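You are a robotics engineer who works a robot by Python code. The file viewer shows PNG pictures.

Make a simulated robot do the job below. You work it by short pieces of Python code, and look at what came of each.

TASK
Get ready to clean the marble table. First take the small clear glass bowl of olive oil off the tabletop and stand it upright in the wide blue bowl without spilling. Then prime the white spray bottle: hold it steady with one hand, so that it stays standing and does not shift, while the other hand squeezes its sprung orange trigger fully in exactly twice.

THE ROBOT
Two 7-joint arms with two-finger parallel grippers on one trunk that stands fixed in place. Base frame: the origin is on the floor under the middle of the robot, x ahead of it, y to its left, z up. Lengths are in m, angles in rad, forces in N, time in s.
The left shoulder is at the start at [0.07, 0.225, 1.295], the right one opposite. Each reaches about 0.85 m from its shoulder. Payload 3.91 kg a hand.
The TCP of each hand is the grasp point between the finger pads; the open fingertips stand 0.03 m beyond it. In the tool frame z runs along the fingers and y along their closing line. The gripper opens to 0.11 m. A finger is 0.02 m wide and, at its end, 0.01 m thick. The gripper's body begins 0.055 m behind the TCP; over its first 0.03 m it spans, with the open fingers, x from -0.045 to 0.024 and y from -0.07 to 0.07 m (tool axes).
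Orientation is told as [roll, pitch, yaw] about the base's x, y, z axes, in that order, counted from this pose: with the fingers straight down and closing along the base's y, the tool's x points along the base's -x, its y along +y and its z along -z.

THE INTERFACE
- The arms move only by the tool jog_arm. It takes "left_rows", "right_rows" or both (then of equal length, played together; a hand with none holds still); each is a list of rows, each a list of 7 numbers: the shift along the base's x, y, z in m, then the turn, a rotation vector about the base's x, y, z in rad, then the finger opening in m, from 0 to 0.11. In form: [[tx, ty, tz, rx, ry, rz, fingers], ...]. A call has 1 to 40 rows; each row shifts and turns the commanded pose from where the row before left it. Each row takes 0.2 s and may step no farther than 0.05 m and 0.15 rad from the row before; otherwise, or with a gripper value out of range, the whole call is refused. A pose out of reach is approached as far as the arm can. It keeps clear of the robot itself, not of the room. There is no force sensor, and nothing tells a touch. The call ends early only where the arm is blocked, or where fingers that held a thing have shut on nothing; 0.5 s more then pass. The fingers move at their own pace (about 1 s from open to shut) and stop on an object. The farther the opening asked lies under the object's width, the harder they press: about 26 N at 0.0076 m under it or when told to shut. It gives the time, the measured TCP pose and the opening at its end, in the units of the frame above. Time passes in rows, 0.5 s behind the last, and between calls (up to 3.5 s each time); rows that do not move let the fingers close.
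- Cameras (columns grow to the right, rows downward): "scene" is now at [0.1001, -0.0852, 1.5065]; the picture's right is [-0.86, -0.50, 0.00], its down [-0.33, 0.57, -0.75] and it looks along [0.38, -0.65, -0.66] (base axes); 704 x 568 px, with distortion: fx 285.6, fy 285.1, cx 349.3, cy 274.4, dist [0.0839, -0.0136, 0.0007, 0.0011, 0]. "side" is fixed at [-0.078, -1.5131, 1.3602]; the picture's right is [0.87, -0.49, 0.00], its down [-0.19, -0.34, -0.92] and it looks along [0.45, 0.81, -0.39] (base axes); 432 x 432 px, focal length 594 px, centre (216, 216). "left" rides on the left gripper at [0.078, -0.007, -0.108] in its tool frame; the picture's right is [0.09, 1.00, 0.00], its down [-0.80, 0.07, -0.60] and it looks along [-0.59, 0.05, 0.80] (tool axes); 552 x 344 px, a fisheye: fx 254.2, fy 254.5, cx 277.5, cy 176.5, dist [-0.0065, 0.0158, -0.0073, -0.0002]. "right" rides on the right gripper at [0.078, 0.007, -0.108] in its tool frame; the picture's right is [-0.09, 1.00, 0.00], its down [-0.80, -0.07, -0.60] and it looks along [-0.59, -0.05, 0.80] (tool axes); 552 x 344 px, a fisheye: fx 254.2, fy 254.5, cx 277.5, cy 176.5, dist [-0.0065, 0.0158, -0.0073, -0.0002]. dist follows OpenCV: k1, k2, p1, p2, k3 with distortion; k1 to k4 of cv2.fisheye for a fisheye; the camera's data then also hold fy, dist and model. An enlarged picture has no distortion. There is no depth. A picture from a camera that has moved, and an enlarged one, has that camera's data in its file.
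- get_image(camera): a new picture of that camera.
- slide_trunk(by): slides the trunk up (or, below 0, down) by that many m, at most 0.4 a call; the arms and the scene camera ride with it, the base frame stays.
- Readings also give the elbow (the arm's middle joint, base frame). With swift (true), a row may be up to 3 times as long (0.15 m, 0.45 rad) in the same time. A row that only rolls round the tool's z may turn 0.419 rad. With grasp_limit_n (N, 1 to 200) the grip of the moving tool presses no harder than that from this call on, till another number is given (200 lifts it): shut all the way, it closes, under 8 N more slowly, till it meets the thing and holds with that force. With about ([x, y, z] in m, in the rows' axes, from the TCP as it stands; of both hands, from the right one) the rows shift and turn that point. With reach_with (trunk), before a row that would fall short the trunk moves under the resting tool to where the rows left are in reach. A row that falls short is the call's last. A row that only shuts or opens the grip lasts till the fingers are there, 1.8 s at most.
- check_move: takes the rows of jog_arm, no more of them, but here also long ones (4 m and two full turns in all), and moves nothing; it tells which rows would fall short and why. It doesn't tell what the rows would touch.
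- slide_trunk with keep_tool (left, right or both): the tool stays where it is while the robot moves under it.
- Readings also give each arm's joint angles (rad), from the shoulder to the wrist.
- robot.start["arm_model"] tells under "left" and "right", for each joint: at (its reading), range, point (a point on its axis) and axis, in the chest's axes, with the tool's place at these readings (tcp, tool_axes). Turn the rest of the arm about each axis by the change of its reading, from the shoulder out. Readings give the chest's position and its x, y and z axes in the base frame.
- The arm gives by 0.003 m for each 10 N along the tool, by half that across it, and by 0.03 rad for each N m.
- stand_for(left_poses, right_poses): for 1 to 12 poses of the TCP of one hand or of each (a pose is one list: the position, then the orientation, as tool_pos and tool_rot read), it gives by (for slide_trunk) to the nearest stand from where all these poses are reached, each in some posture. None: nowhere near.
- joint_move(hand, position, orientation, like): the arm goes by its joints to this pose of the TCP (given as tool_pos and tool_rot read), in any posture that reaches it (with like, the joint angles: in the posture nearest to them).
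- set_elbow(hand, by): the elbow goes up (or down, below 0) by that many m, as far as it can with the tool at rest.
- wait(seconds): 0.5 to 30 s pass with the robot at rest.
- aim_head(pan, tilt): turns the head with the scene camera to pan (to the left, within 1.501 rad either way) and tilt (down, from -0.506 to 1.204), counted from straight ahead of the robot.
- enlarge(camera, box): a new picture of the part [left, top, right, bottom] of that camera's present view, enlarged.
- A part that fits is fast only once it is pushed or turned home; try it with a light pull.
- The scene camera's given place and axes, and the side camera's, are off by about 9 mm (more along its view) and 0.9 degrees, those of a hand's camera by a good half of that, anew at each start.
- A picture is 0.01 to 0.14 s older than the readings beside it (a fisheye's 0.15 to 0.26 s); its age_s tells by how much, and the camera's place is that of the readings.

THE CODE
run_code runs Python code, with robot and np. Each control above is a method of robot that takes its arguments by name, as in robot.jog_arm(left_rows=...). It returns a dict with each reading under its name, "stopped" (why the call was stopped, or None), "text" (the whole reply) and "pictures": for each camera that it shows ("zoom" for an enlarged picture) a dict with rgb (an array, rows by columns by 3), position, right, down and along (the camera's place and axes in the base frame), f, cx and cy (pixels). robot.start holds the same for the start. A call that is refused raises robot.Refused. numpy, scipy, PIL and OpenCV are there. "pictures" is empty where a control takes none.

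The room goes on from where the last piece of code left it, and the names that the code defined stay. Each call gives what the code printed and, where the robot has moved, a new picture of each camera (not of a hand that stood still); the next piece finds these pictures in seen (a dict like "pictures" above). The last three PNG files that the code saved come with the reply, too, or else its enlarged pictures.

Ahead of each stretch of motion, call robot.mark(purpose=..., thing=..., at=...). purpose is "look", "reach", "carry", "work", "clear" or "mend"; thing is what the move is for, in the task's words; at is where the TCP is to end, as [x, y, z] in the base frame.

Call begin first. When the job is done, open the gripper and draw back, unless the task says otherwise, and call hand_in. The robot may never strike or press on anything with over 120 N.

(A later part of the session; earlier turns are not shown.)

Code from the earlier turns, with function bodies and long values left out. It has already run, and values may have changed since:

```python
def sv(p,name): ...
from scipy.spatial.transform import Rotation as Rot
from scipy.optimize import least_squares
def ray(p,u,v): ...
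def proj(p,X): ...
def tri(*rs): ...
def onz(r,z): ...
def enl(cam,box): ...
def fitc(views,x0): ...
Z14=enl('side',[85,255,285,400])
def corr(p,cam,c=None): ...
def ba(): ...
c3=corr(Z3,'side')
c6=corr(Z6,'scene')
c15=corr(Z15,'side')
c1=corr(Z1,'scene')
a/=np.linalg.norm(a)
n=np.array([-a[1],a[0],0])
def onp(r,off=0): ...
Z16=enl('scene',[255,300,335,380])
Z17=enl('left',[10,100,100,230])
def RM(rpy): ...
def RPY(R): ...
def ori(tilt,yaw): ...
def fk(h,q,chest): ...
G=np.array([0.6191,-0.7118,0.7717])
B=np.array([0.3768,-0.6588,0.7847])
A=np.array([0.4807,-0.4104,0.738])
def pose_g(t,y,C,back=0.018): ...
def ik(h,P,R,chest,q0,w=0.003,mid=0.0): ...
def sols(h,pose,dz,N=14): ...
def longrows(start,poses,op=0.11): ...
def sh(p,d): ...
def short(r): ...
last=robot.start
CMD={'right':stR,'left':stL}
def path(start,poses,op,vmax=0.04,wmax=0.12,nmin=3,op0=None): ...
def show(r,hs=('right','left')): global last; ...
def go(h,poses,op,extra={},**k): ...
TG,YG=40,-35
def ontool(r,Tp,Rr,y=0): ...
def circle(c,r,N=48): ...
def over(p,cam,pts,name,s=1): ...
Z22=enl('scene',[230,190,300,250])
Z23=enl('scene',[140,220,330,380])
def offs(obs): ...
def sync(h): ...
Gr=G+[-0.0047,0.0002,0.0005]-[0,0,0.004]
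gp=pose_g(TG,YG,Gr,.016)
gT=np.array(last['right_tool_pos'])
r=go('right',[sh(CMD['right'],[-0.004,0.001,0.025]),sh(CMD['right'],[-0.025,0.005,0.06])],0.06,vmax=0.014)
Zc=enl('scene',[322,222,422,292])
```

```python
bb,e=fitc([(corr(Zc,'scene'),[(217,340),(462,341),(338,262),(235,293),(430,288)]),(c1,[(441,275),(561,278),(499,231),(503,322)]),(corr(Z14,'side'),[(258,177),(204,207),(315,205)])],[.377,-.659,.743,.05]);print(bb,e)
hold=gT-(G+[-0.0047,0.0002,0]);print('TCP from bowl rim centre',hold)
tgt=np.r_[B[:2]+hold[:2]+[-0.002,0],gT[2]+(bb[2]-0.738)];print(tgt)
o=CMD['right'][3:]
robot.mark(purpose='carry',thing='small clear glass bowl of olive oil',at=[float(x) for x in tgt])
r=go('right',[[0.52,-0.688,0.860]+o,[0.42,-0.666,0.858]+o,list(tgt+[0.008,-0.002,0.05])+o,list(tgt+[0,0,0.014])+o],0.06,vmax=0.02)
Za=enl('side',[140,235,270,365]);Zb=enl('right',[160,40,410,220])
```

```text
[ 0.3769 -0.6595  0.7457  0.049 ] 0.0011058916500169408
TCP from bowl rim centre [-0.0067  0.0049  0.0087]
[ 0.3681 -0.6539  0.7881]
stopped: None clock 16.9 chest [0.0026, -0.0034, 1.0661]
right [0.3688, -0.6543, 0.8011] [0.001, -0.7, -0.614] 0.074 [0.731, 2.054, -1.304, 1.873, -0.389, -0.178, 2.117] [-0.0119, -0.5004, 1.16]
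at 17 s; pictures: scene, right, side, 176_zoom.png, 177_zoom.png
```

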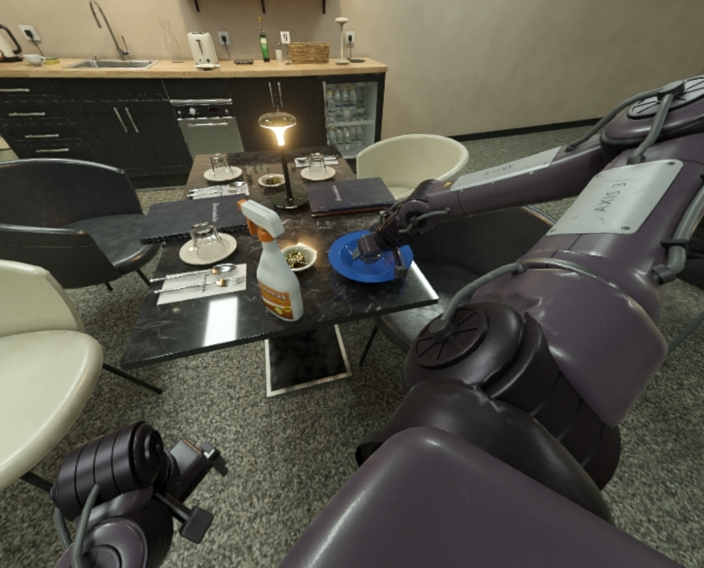

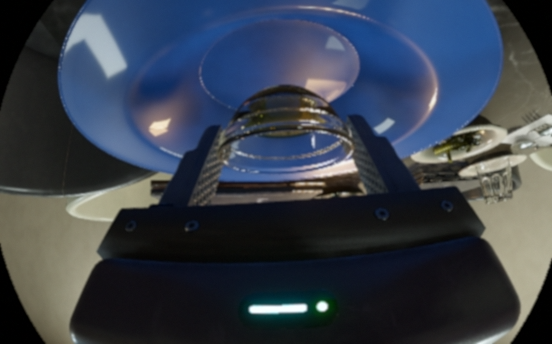

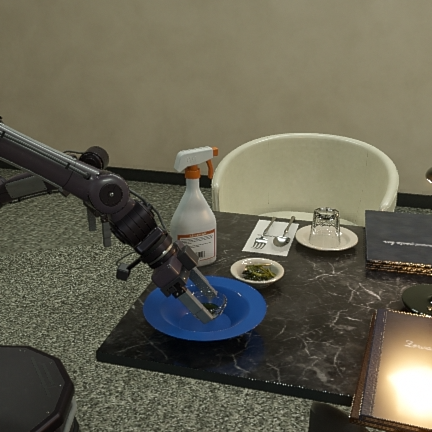

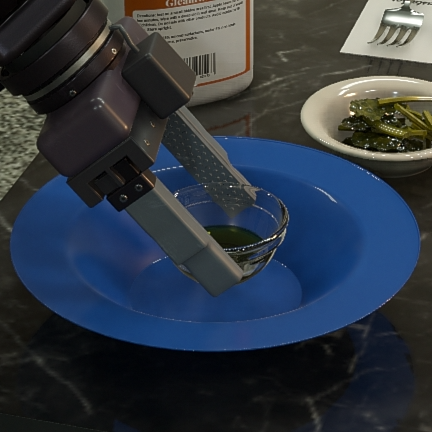

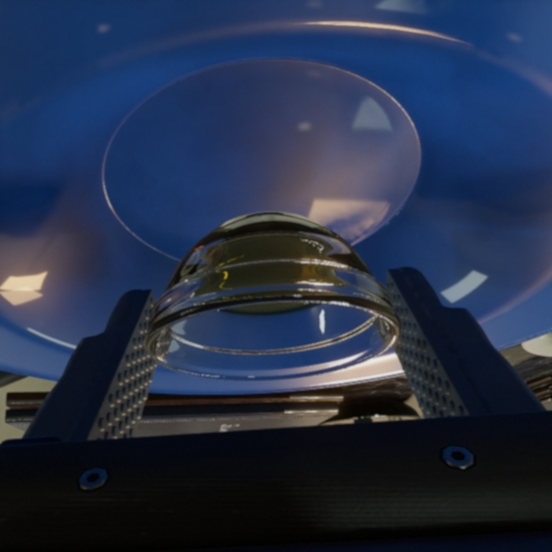

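```python
def fitr(views,x0,rad):
    def res(x): return [np.hypot(*(onz(ray(p,u,v),x[2])[:2]-x[:2]))-rad for p,pts in views for u,v in pts]
    s=least_squares(res,x0);return s.x,np.abs(s.fun).max()
cb=corr(Zb,'right');ca=corr(Za,'side')
fl=fitr([(cb,[(103,175),(421,155),(265,58),(150,93),(380,86),(135,237),(385,223)])],[.377,-.659,.745],.049);print('floor by hand cam',fl)
gl=fitr([(cb,[(145,340),(399,330),(272,378),(272,297),(180,369),(370,360)])],[.377,-.659,.79],.0382);print('glass by hand cam',gl)
print('glass two views',fitc([(cb,[(145,340),(399,330),(272,378),(272,297),(180,369),(370,360)]),(ca,[(290,217),(228,183),(240,253),(275,196),(180,192)])],[.377,-.659,.79,.038]))
Tp=np.array(last['right_tool_pos']);Rr=RM(last['right_tool_rot'])
print(proj(ca,[Tp+Rr@[0,-.045,.03]]),'obs 230,286')
Zc=enl('scene',[322,222,422,292])
```

```text
floor by hand cam (array([ 0.3747, -0.6591,  0.7458]), np.float64(0.0005349891026220632))
glass by hand cam (array([ 0.3795, -0.6611,  0.7952]), np.float64(0.0012905083482795399))
glass two views (array([ 0.3797, -0.6615,  0.795 ,  0.0383]), np.float64(0.0016062799545486645))
[[224.9407 287.3846]] obs 230,286
at 17 s; pictures: 179_zoom.png
```

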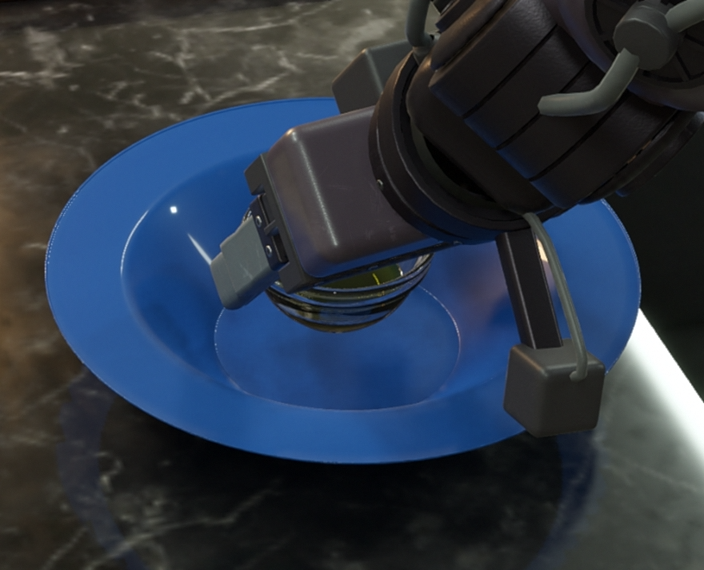

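```python
sync('right')
p=sh(CMD['right'],[-0.004,0.002,-0.0158])
robot.mark(purpose='carry',thing='small clear glass bowl of olive oil',at=[float(x) for x in p[:3]])
r=go('right',[p],0.06,vmax=0.005)
Za=enl('side',[140,235,270,365]);Zb=enl('right',[160,40,410,220]);Zc=enl('scene',[322,222,422,292])
```

```text
stopped: None clock 18.4 chest [0.0025, -0.0034, 1.0661]
right [0.3663, -0.6524, 0.7853] [0.001, -0.699, -0.612] 0.074 [0.721, 2.037, -1.346, 1.868, -0.34, -0.195, 2.108] [-0.0047, -0.5006, 1.1552]
at 18 s; pictures: scene, right, side, 182_zoom.png, 183_zoom.png, 184_zoom.png
```

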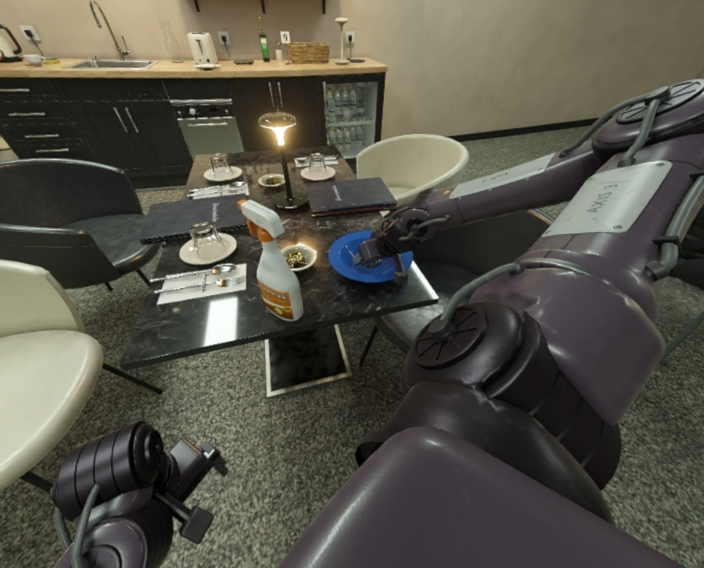

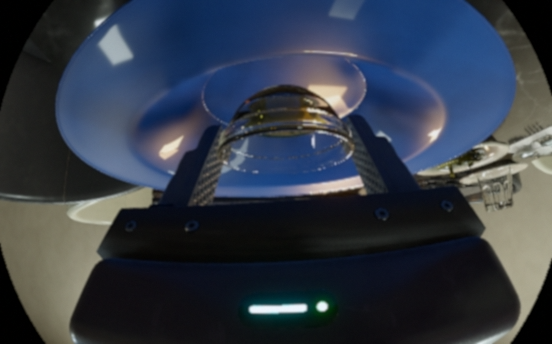

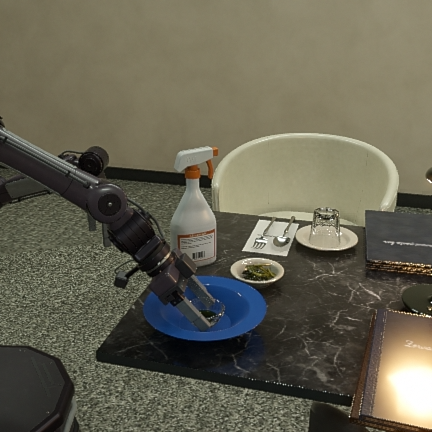

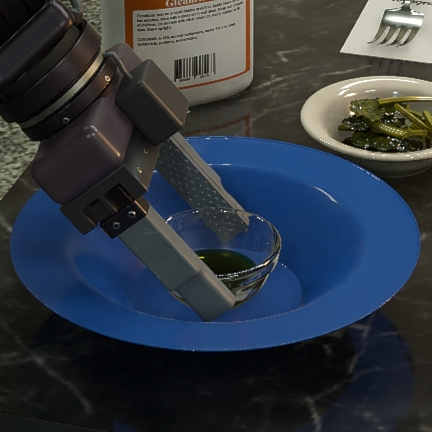

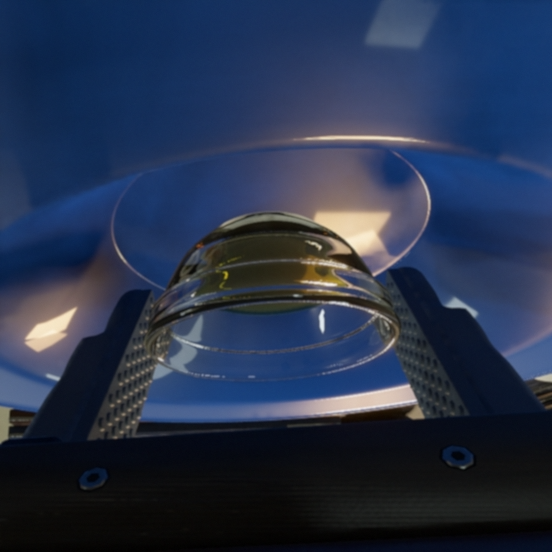

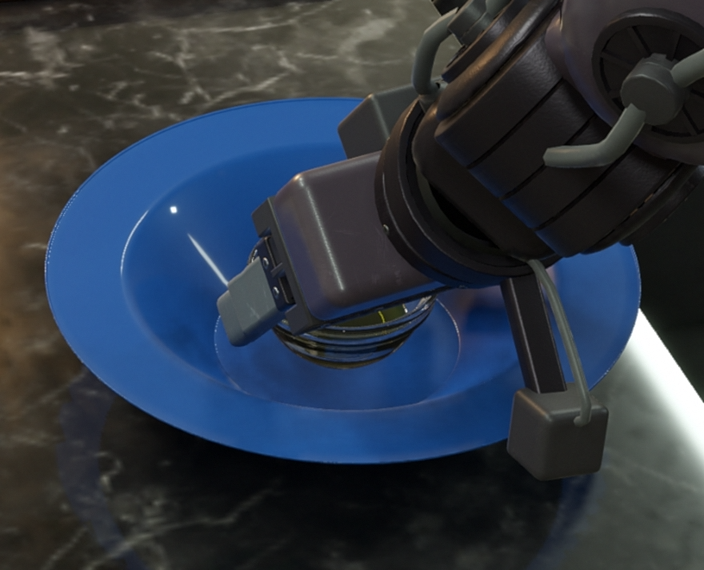

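```python
robot.mark(purpose='clear',thing='small clear glass bowl of olive oil',at=[0.333,-0.629,0.85])
r=robot.jog_arm(right_rows=[[0,0,0,0,0,0,0.089]]);show(r,('right',))
Zb=enl('right',[160,40,410,220]);Za=enl('side',[140,235,270,365])
P,e=tri(ray(corr(Z16,'scene'),393,389),ray(corr(Z23,'scene'),531,258),ray(corr(Z17,'left'),213,227));print(P,e,(P-A)@a,(P-A)@n)
for uv in ((120,304),(243,287)):
    print(onp(ray(c15,*uv),-(P-A)@n)-[0,0,0,.025])
print('front top corner +y',onp(ray(corr(Z17,'left'),338,385),(P-A)@n)-[0,0,0,.025])
c22=corr(Z22,'scene')
print('head back corners',tri(ray(c22,440,451),ray(c6,428,447)),tri(ray(c22,534,392),ray(c6,510,380),ray(c3,100,202)))
print('trigger low +y corner',tri(ray(c22,232,426),ray(c6,218,357)))
```

```text
stopped: None clock 19.6 chest [0.0025, -0.0033, 1.0661]
right [0.3642, -0.6522, 0.786] [0.003, -0.696, -0.612] 0.0894 [0.721, 2.039, -1.346, 1.869, -0.34, -0.194, 2.108] [-0.0022, -0.5008, 1.1564]
[ 0.4335 -0.3911  0.8365] [0.0003754465020551162, 0.0014205373807732815, 0.0017893952343524047] -0.04879767969510878 0.01474600518745142
[ 0.4356 -0.421   0.8222 -0.0439]
[ 0.5285 -0.4298  0.8185  0.0495]
front top corner +y [ 0.5283 -0.4001  0.8329  0.0464]
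head back corners (array([ 0.4448, -0.3947,  0.969 ]), [0.00036445130258593603, 0.0003644513025860327]) (array([ 0.443 , -0.4197,  0.9672]), [0.0013399922389227157, 0.0007016522916227397, 0.0007299862526715127])
trigger low +y corner (array([ 0.5179, -0.4059,  0.9433]), [0.00033683699093407923, 0.00033683699093393595])
at 20 s; pictures: scene, right, side, 187_zoom.png, 188_zoom.png
```

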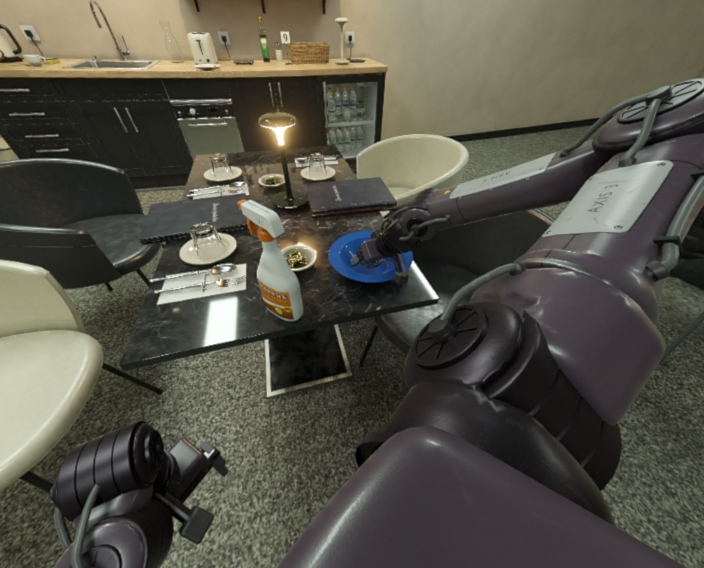

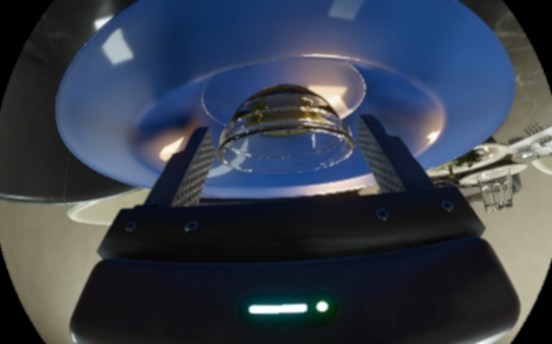

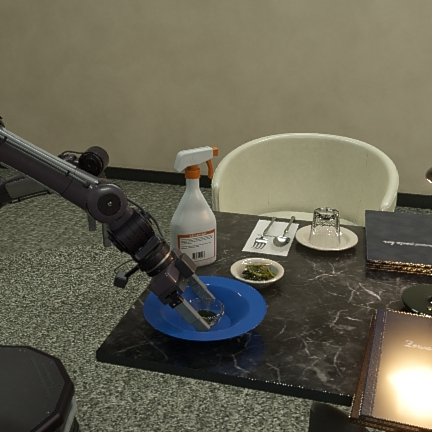

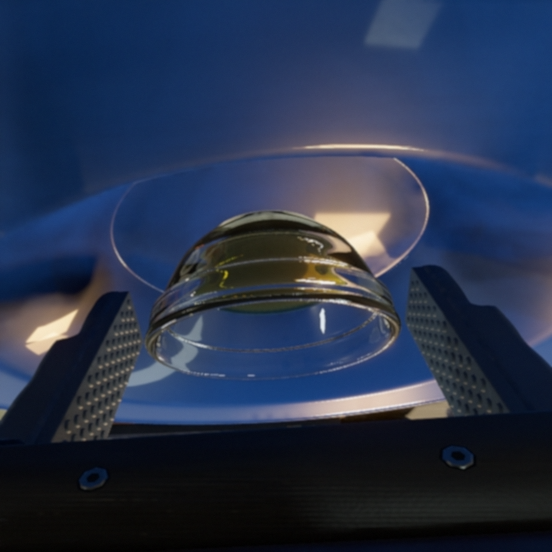

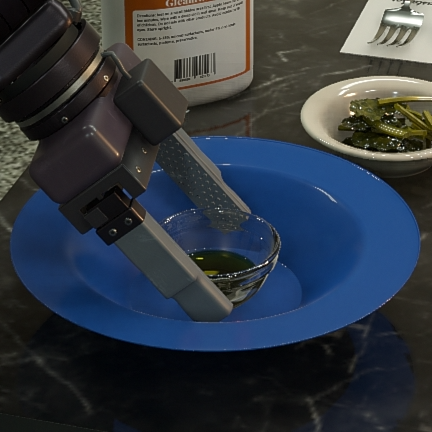

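```python
TH,YH=72,-5.4; TS,YS=86,-89
H=A+[0,0,.072]+[-0.002,0,0]
Rr=RM(CMD['right'][3:])
ret=sh(CMD['right'],-Rr[:,2]*0.05+[0,0,0.022])
rows_ret=path(CMD['right'],[ret],0.089,vmax=0.025)
preH=pose_g(TH,YH,H,.105)
viaR=[0.350,-0.50,0.855]+ori(60,-14)
rows_R=path(ret,[viaR,preH],0.10,op0=0.089,vmax=0.035)
print(np.round(ret,3),np.round(preH,3),len(rows_ret),len(rows_R))
print(short(robot.check_move(right_rows=rows_ret+rows_R+path(preH,[pose_g(TH,YH,H,.015)],0.09))))
C=A+a*.015+[0,0,.208]
preS=pose_g(TS,YS,C,.085)
for via in ([0.54,-0.03,0.88]+ori(75,-20),[0.52,-0.04,0.88]+ori(75,-20),[0.52,-0.08,0.88]+ori(80,-25),[0.54,-0.0,0.88]+ori(80,-20),[0.50,-0.06,0.86]+ori(80,-20)):
    rows_L=path(CMD['left'],[via,preS],0.09,op0=0.11,vmax=0.04,wmax=0.13)
    print(np.round(via,2),len(rows_L),short(robot.check_move(left_rows=rows_L+path(preS,[pose_g(TS,YS,C,.012)],0.09))))
```

```text
[ 0.338 -0.634  0.846  0.    -0.698 -0.611] [ 0.379 -0.401  0.842  0.    -1.257 -0.094] 5 10
OK
[ 0.54 -0.03  0.88  0.   -1.31 -0.35] 29 OK
[ 0.52 -0.04  0.88  0.   -1.31 -0.35] 29 OK
[ 0.52 -0.08  0.88  0.   -1.4  -0.44] 29 OK
[ 0.54 -0.    0.88  0.   -1.4  -0.35] 30 OK
[ 0.5  -0.06  0.86  0.   -1.4  -0.35] 30 OK
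at 20 s; pictures: scene, side
```

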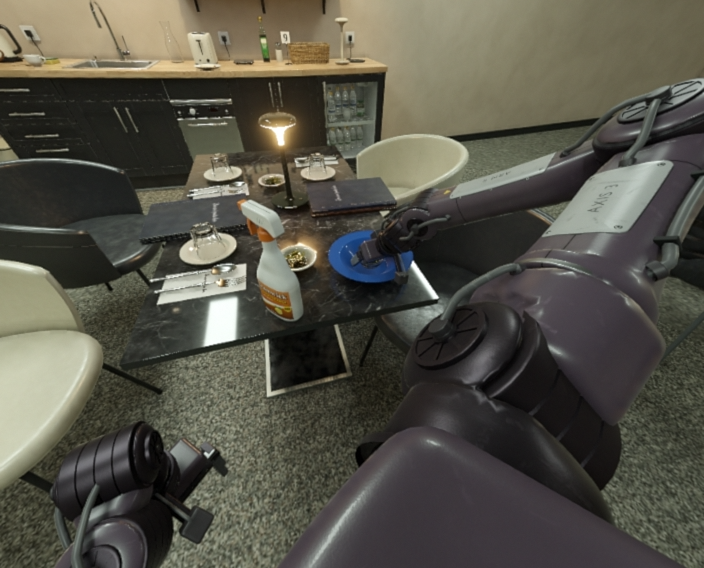

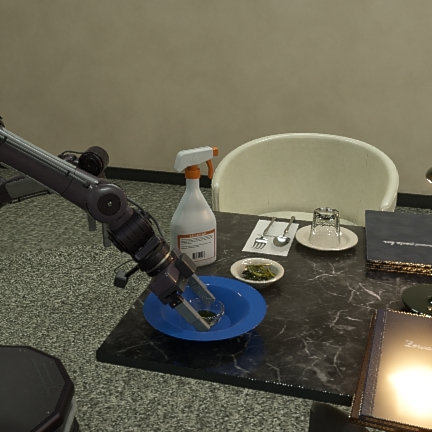

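```python
robot.mark(purpose='clear',thing='small clear glass bowl of olive oil',at=[float(x) for x in ret[:3]])
r=go('right',[ret],0.089,vmax=0.025)
hp=pose_g(TH,YH,H,.016)
robot.mark(purpose='reach',thing='white spray bottle',at=[float(x) for x in hp[:3]])
r=go('right',[viaR,preH],0.089,vmax=0.035)
Tp=np.array(last['right_tool_pos']);Rr=RM(last['right_tool_rot'])
Za=enl('side',[120,170,250,300]);Zb=enl('right',[170,0,400,220]);Zc=enl('scene',[240,230,370,350])
axis=np.array([A+[0,0,z] for z in np.linspace(0,.27,28)])
tips=np.array([Tp+Rr@[x,y,.03] for x in (-.01,.01) for y in (-.0447,.0447)])
over(Za,'side',np.r_[axis,tips],'o1.png',2);over(Zb,'right',np.r_[axis,axis-a*.053,tips],'o2.png');over(Zc,'scene',np.r_[axis,tips],'o3.png')
```

```text
stopped: None clock 21.0 chest [0.0023, -0.0031, 1.0661]
right [0.3371, -0.6321, 0.8483] [0.003, -0.696, -0.611] 0.0894 [0.764, 2.238, -1.272, 2.033, -0.44, -0.136, 2.157] [-0.0464, -0.4711, 1.1934]
stopped: None clock 24.0 chest [0.0022, -0.0024, 1.0665]
right [0.3801, -0.402, 0.8422] [0.008, -1.252, -0.107] 0.0894 [0.944, 2.042, -1.993, 2.459, 0.74, -0.319, 1.159] [-0.0313, -0.5026, 1.1283]
at 25 s; pictures: scene, right, side, o1.png, o2.png, o3.png
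```

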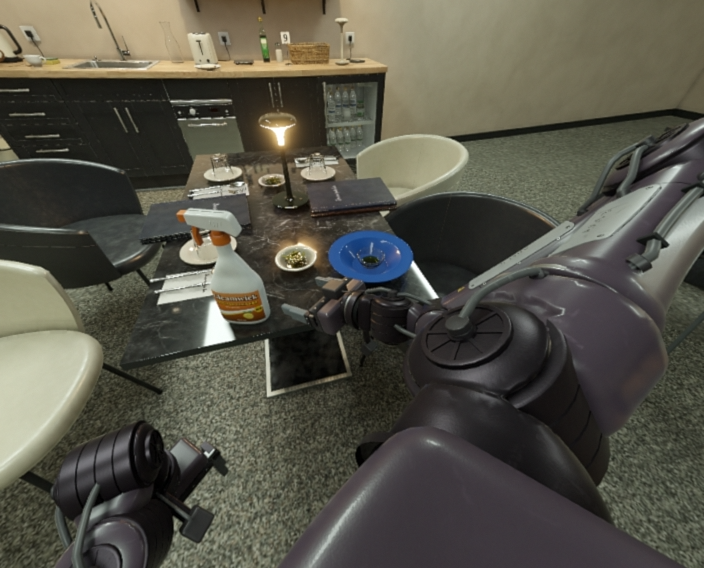

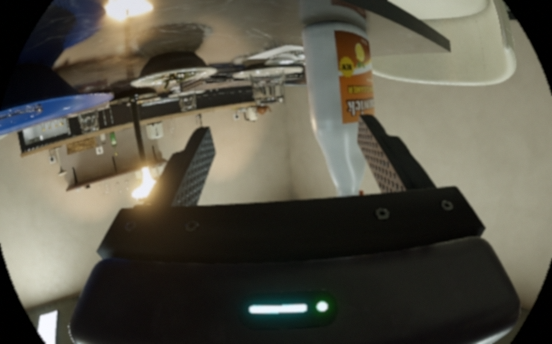

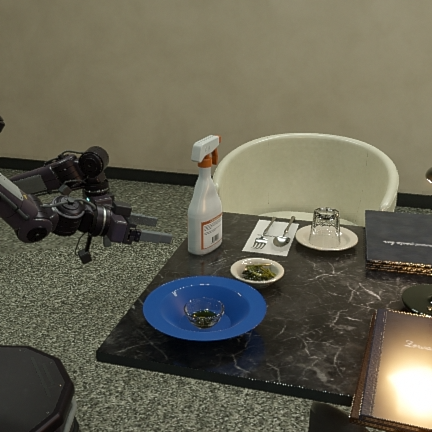

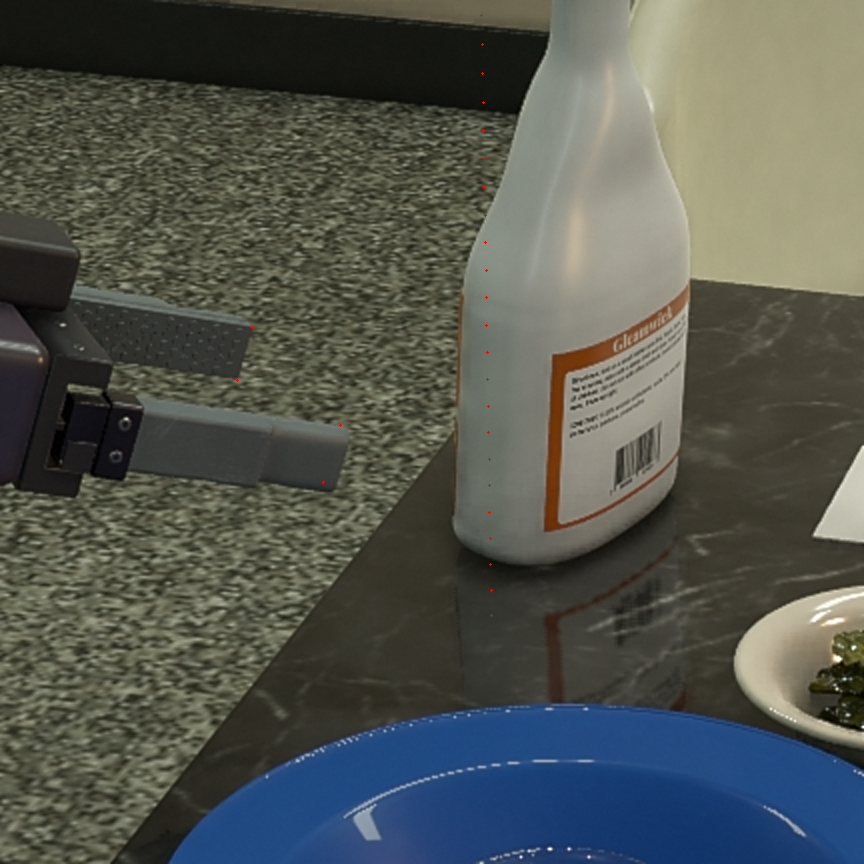

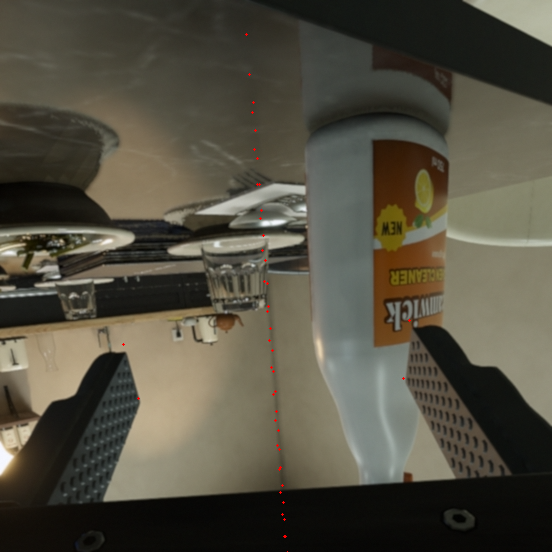

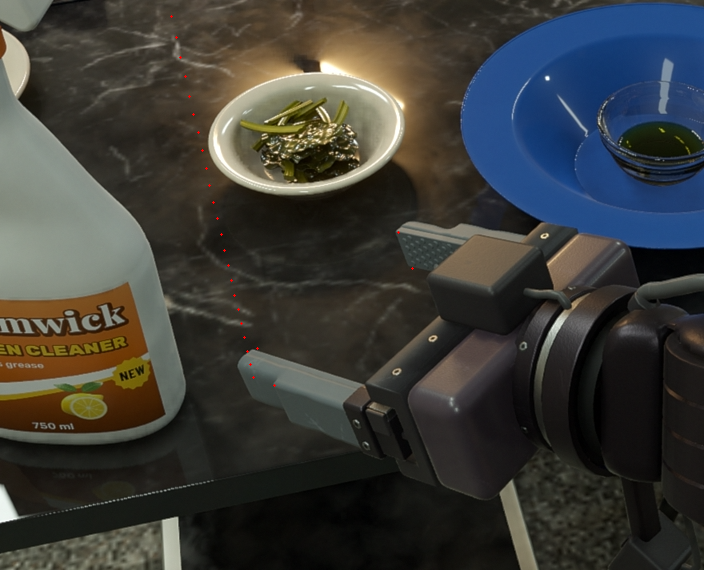

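```python
P=np.array(ret[:3]);R=RM(ret[3:])
for row in path(ret,[viaR,preH],0.089,vmax=0.035):
    P=P+row[:3];R=Rot.from_rotvec(row[3:6]).as_matrix()@R
    t=P+R@[-.01,.055,.03];w=P-R[:,2]*.19
    print(np.round(P,3),'tip s,n',round((t-A)@a,3),round((t-A)@n,3),'wrist dist',round(np.linalg.norm(w-[.07,-.225,1.066]),3))
print(last['text'])
Y1=enl('scene',[168,195,248,265]);Y2=enl('side',[170,125,240,195]);Y3=enl('scene',[140,190,330,380])
```

```text
[ 0.339 -0.627  0.847] tip s,n -0.071 -0.194 wrist dist 0.379
[ 0.339 -0.609  0.85 ] tip s,n -0.074 -0.173 wrist dist 0.363
[ 0.341 -0.58   0.853] tip s,n -0.077 -0.14 wrist dist 0.339
[ 0.344 -0.55   0.854] tip s,n -0.08 -0.107 wrist dist 0.318
[ 0.347 -0.52   0.855] tip s,n -0.082 -0.074 wrist dist 0.299
[ 0.352 -0.49   0.855] tip s,n -0.083 -0.041 wrist dist 0.283
[ 0.359 -0.459  0.852] tip s,n -0.081 -0.007 wrist dist 0.272
[ 0.369 -0.428  0.848] tip s,n -0.076 0.026 wrist dist 0.265
[ 0.377 -0.408  0.844] tip s,n -0.072 0.047 wrist dist 0.263
[ 0.379 -0.401  0.842] tip s,n -0.07 0.055 wrist dist 0.263
clock: 24.0
left_tool_pos: [0.3702, -0.0563, 0.7153]
left_tool_rot: [0.002, 0.002, 0.0]
left_opening: 0.1099
left_joint angles: [0.195, -0.07, -0.834, 1.81, 0.236, -2.004, 0.618]
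left_elbow: [0.1411, 0.1857, 0.7745]
right_tool_pos: [0.3801, -0.402, 0.8422]
right_tool_rot: [0.008, -1.252, -0.107]
right_opening: 0.0894
right_joint angles: [0.944, 2.042, -1.993, 2.459, 0.74, -0.319, 1.159]
right_elbow: [-0.0313, -0.5026, 1.1283]
right joints allow a turn about the tool's z of: [1.92, -4.189]
trunk travel left (down, up): [-0.56, 0.38]
chest position: [0.0022, -0.0024, 1.0665]
chest axes: [[1.0, 0.0, -0.0019], [0.0, 1.0, 0.0022], [0.0019, -0.0022, 1.0]]
head pan, tilt: [-1.042, 0.712]
at 25 s; pictures: 205_zoom.png, 206_zoom.png, 207_zoom.png
```

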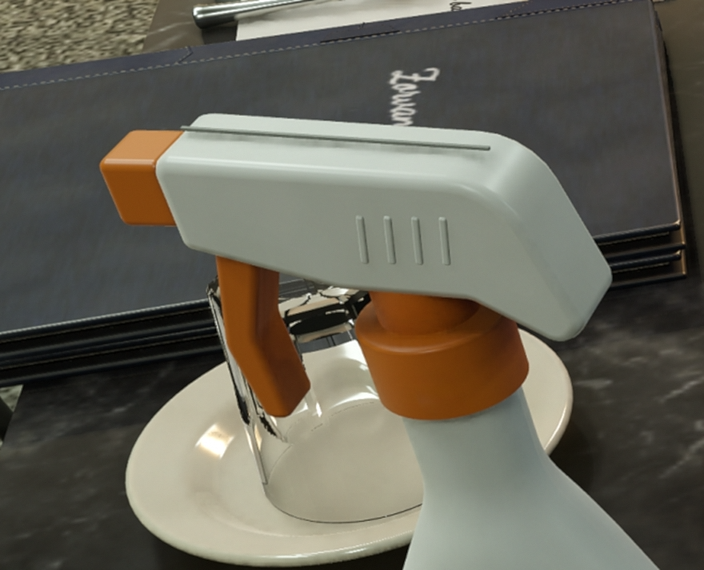

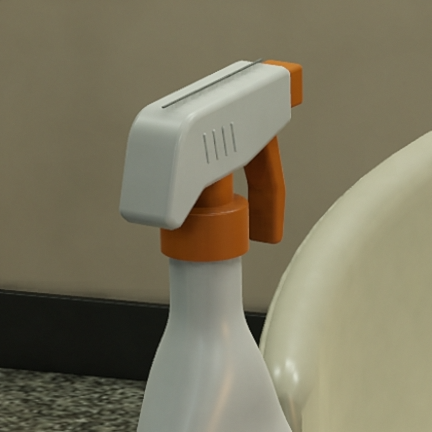

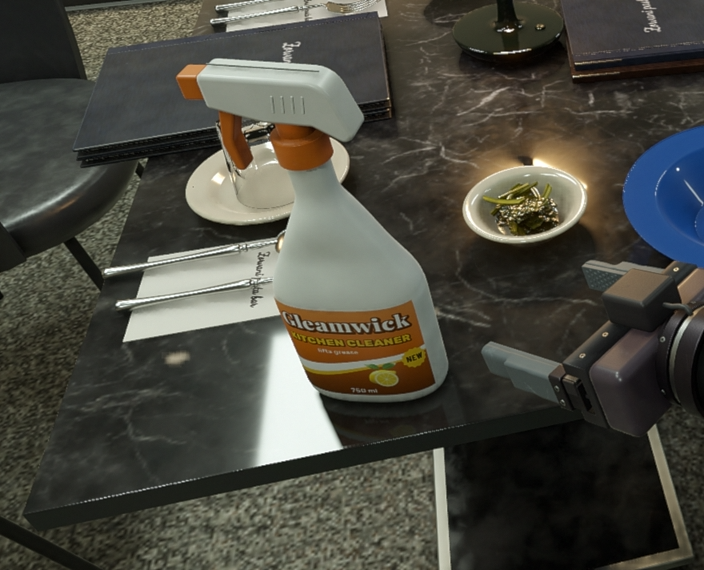

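```python
y1=corr(Y1,'scene');y2=corr(Y2,'side')
lf2,e1=tri(ray(y1,182,128),ray(y2,264,58));lb2,e2=tri(ray(y1,489,148),ray(y2,163,107));print(lf2,lb2,e1,e2,np.linalg.norm(lf2-lb2))
a2=lf2-lb2;a2[2]=0;a2/=np.linalg.norm(a2);n2=np.array([-a2[1],a2[0],0]);Y2deg=np.degrees(np.arctan2(a2[1],a2[0]));A2=lb2+a2*.025;A2[2]=.738
print(A2,Y2deg,A2-A)
# simulate joint motion on the earlier path, to see how fast the joints had to go
q=np.array([0.764, 2.238, -1.272, 2.033, -0.44, -0.136, 2.157]);ch=np.array(last['chest position'])
P=np.array(ret[:3]);R=RM(ret[3:])
for row in path(ret,[viaR,preH],0.089,vmax=0.035):
    P=P+row[:3];R=Rot.from_rotvec(row[3:6]).as_matrix()@R
    q,e=ik('right',P,R,ch,q,w=.003,mid=.001);print(np.round(q,2),round(e,4))
def bodypts(A_,a_,zs=(0.005,0.05,0.095),w=.055,t=.029,p=2.6):
    n_=np.array([-a_[1],a_[0],0]);th=np.linspace(0,2*np.pi,60,endpoint=False)
    x=w*np.sign(np.cos(th))*np.abs(np.cos(th))**(2/p);y=t*np.sign(np.sin(th))*np.abs(np.sin(th))**(2/p)
    return np.concatenate([A_+np.outer(x,a_)+np.outer(y,n_)+[0,0,z] for z in zs])
bp=bodypts(A2,a2)
over(Za,'side',bp,'o1.png',2);over(Zb,'right',bp,'o2.png');over(Y3,'scene',bp,'o3.png')
```

```text
[ 0.5746 -0.3338  1.0145] [ 0.5161 -0.3643  1.0111] [0.0012040619089556757, 0.001204061908955655] [0.0017073898539790803, 0.0017073898539791104] 0.0660282124705228
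[ 0.5383 -0.3527  0.738 ] 27.573859217199196 [0.0576 0.0577 0.    ]
[ 0.78  2.23 -1.31  2.04 -0.4  -0.15  2.12] 0.0
[ 0.81  2.27 -1.36  2.1  -0.31 -0.17  2.06] 0.0
[ 0.84  2.31 -1.45  2.2  -0.15 -0.19  1.94] 0.0
[ 0.87  2.34 -1.54  2.27 -0.   -0.21  1.81] 0.0
[ 0.89  2.34 -1.63  2.33  0.15 -0.23  1.69] 0.0
[ 0.89  2.31 -1.72  2.39  0.3  -0.24  1.56] 0.0
[ 0.9   2.25 -1.81  2.42  0.45 -0.26  1.42] 0.0
[ 0.9   2.14 -1.9   2.44  0.62 -0.29  1.29] 0.0
[ 0.9   2.06 -1.95  2.44  0.72 -0.3   1.2 ] 0.0
[ 0.88  2.02 -1.96  2.44  0.77 -0.31  1.17] 0.0
at 25 s; pictures: o1.png, o2.png, o3.png
```

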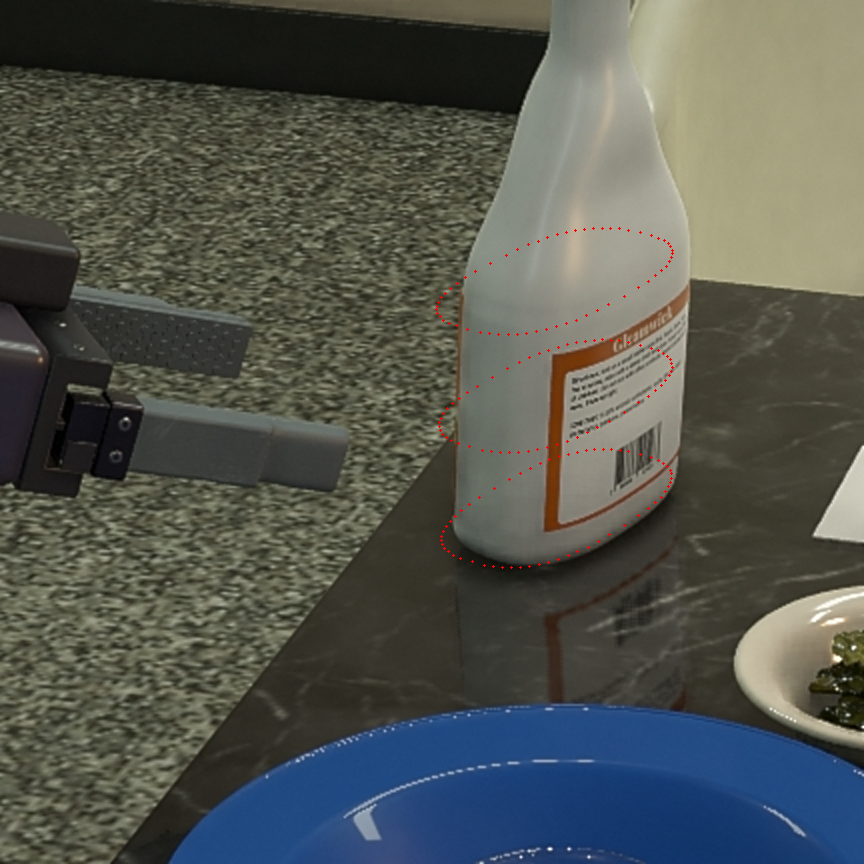

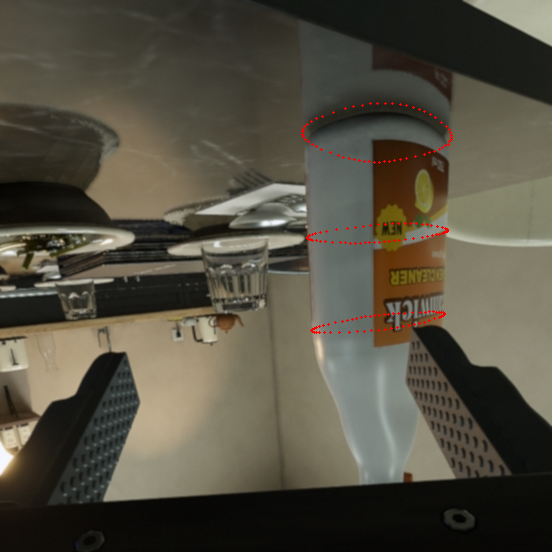

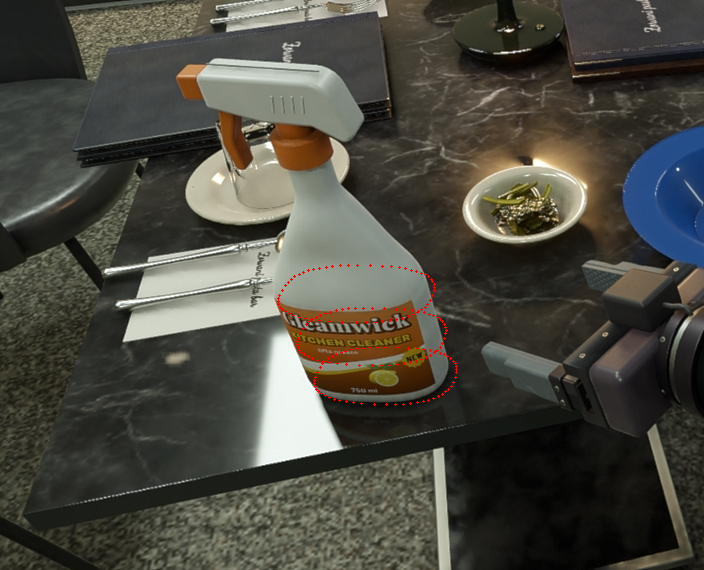

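```python
Y1b=enl('scene',[168,195,248,265]);Y2b=enl('side',[170,125,240,195])
print(np.abs(Y1b['rgb'].astype(float)-Y1['rgb']).mean(),np.abs(Y2b['rgb'].astype(float)-Y2['rgb']).mean())
Za=enl('side',[140,130,275,265]);Zb=enl('right',[230,0,440,210])
axis=np.array([A2+[0,0,z] for z in np.linspace(0,.27,28)])
over(Za,'side',np.r_[bp,axis],'o1.png',2);over(Zb,'right',np.r_[bp,axis],'o2.png');over(Y1b,'scene',np.r_[[lf2,lb2],axis],'o3.png')
```

```text
0.8165163144603934 0.8020761888431641
at 25 s; pictures: o1.png, o2.png, o3.png
```

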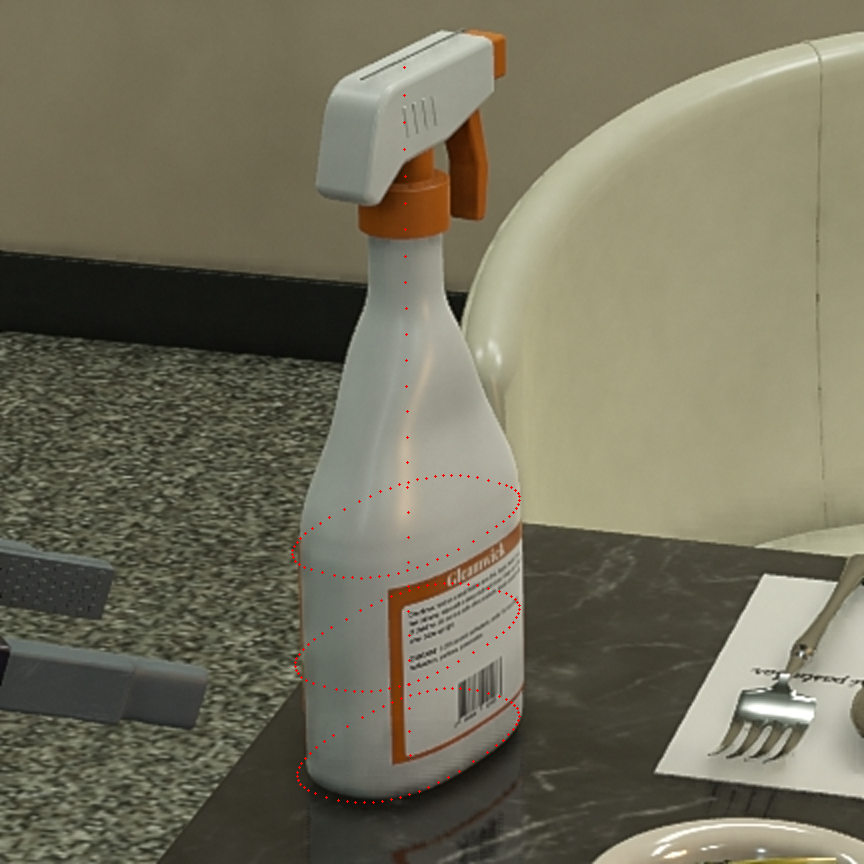

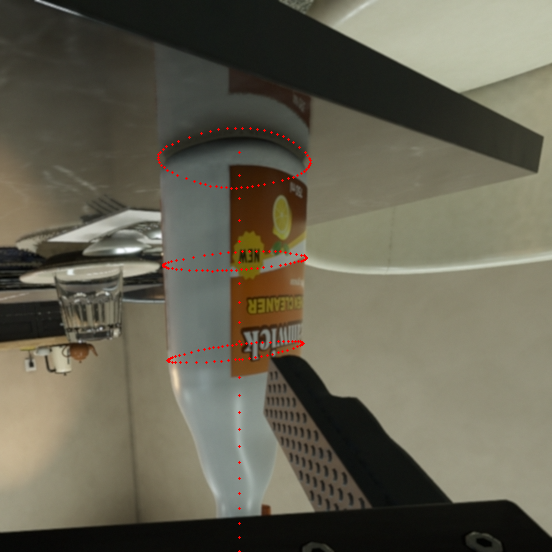

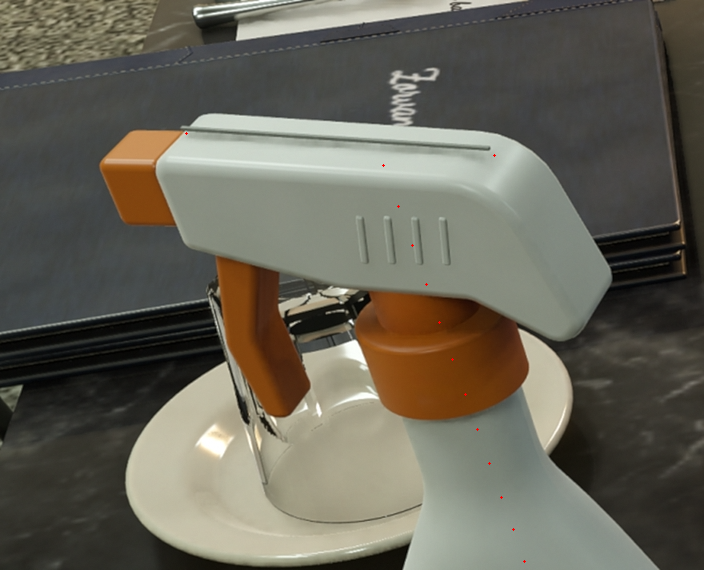

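```python
for p,f_,b_ in ((y1,(182,128),(489,148)),(y2,(264,58),(163,107))):
    F=onz(ray(p,*f_),1.0113);Bk=onz(ray(p,*b_),1.008);d=F-Bk;print(Bk+d/np.linalg.norm(d)*.025,np.degrees(np.arctan2(d[1],d[0])))
H2=A2+[0,-0.001,.072]
hp2=pose_g(TH,27.5,H2,.016);pre2=pose_g(TH,27.5,H2,.105)
robot.mark(purpose='mend',thing='white spray bottle',at=[float(x) for x in hp2[:3]])
r=go('right',[pre2],0.10,vmax=0.012,wmax=0.06,op0=0.089)
Tp=np.array(last['right_tool_pos']);Rr=RM(last['right_tool_rot'])
Za=enl('side',[140,130,275,265]);Zb=enl('right',[170,0,400,220])
tips=np.array([Tp+Rr@[x,y,.03] for x in (-.01,.01) for y in (-.05,.05)])
over(Za,'side',np.r_[bp,axis,tips],'o1.png',2);over(Zb,'right',np.r_[bp,axis,tips],'o2.png',2)
```

```text
[ 0.5464 -0.3575  1.0092] 28.061758977680373
[ 0.54   -0.3471  1.0092] 28.365560329502767
stopped: None clock 28.0 chest [0.0024, -0.003, 1.0637]
right [0.4509, -0.4009, 0.8431] [0.002, -1.254, 0.473] 0.0999 [0.972, 1.923, -1.667, 2.073, 0.304, 0.316, 1.325] [-0.0028, -0.513, 1.1122]
at 28 s; pictures: scene, right, side, o1.png, o2.png
```

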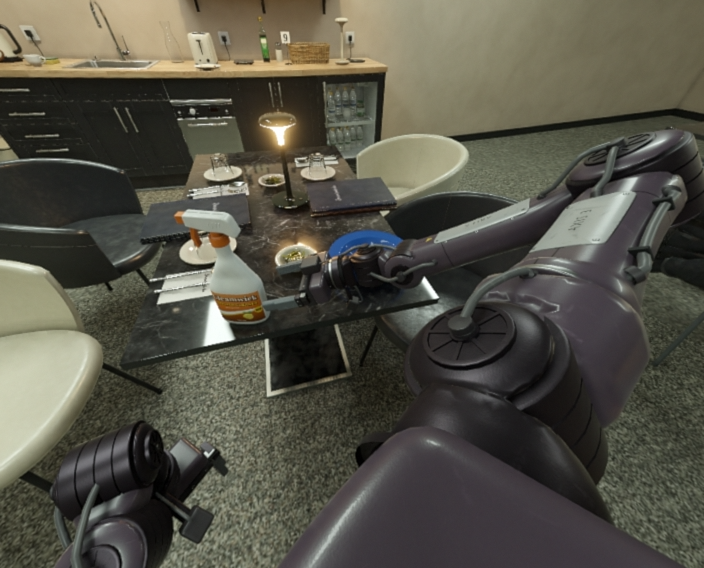

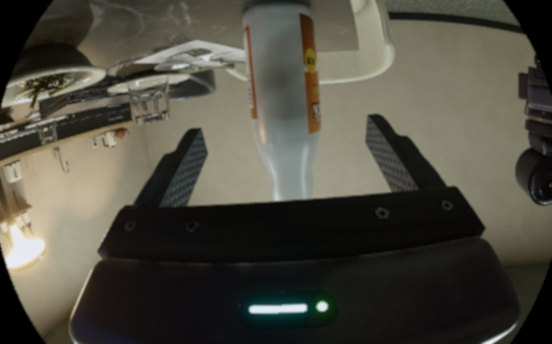

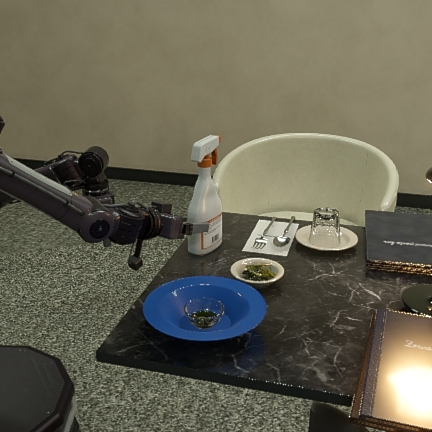

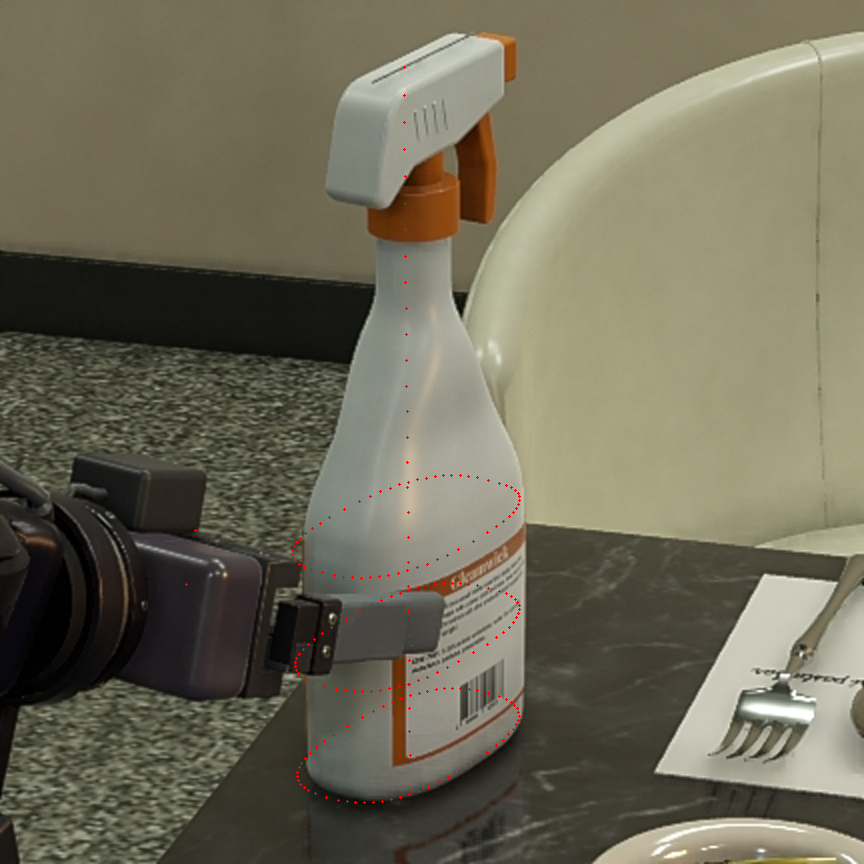

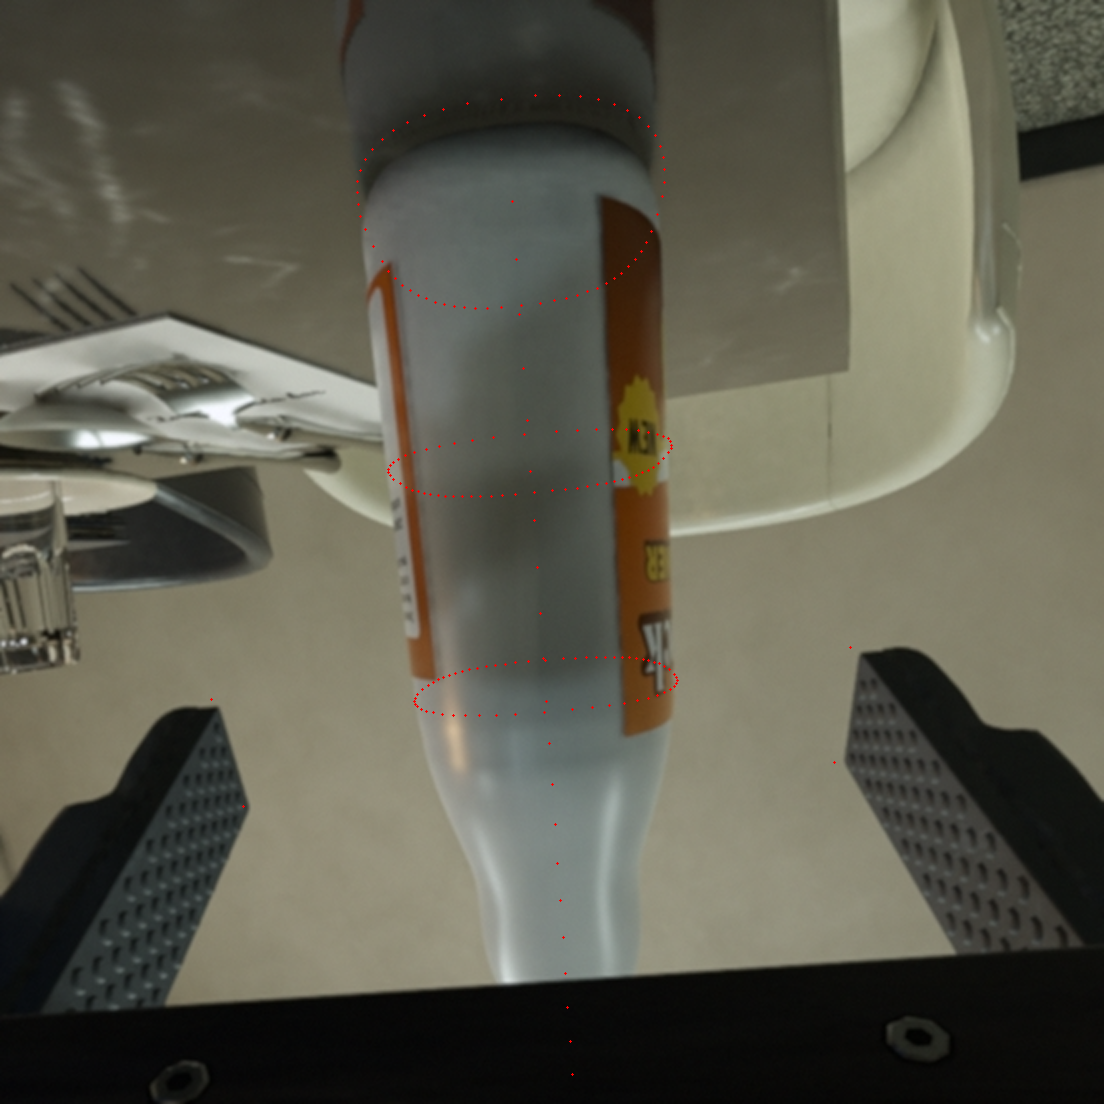

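```python
Y1=enl('scene',[168,195,248,265]);Y2=enl('side',[170,125,240,195])
cb=corr(Zb,'right')
for v,l,rr in ((300,367,662),(680,412,674),(975,494,636)):
    o,d=ray(cb,(l+rr)/4,v/2);t=((A2-o)@a2)/(d@a2);P=o+t*d;print(P,(P-A2)@n2)
```

```text
[ 0.5387 -0.3534  0.7553] -0.0008116082818915732
[ 0.5385 -0.3531  0.8331] -0.00041317157657463183
[ 0.5383 -0.3528  0.9087] -5.814352090857565e-05
at 28 s; pictures: 217_zoom.png, 218_zoom.png
```

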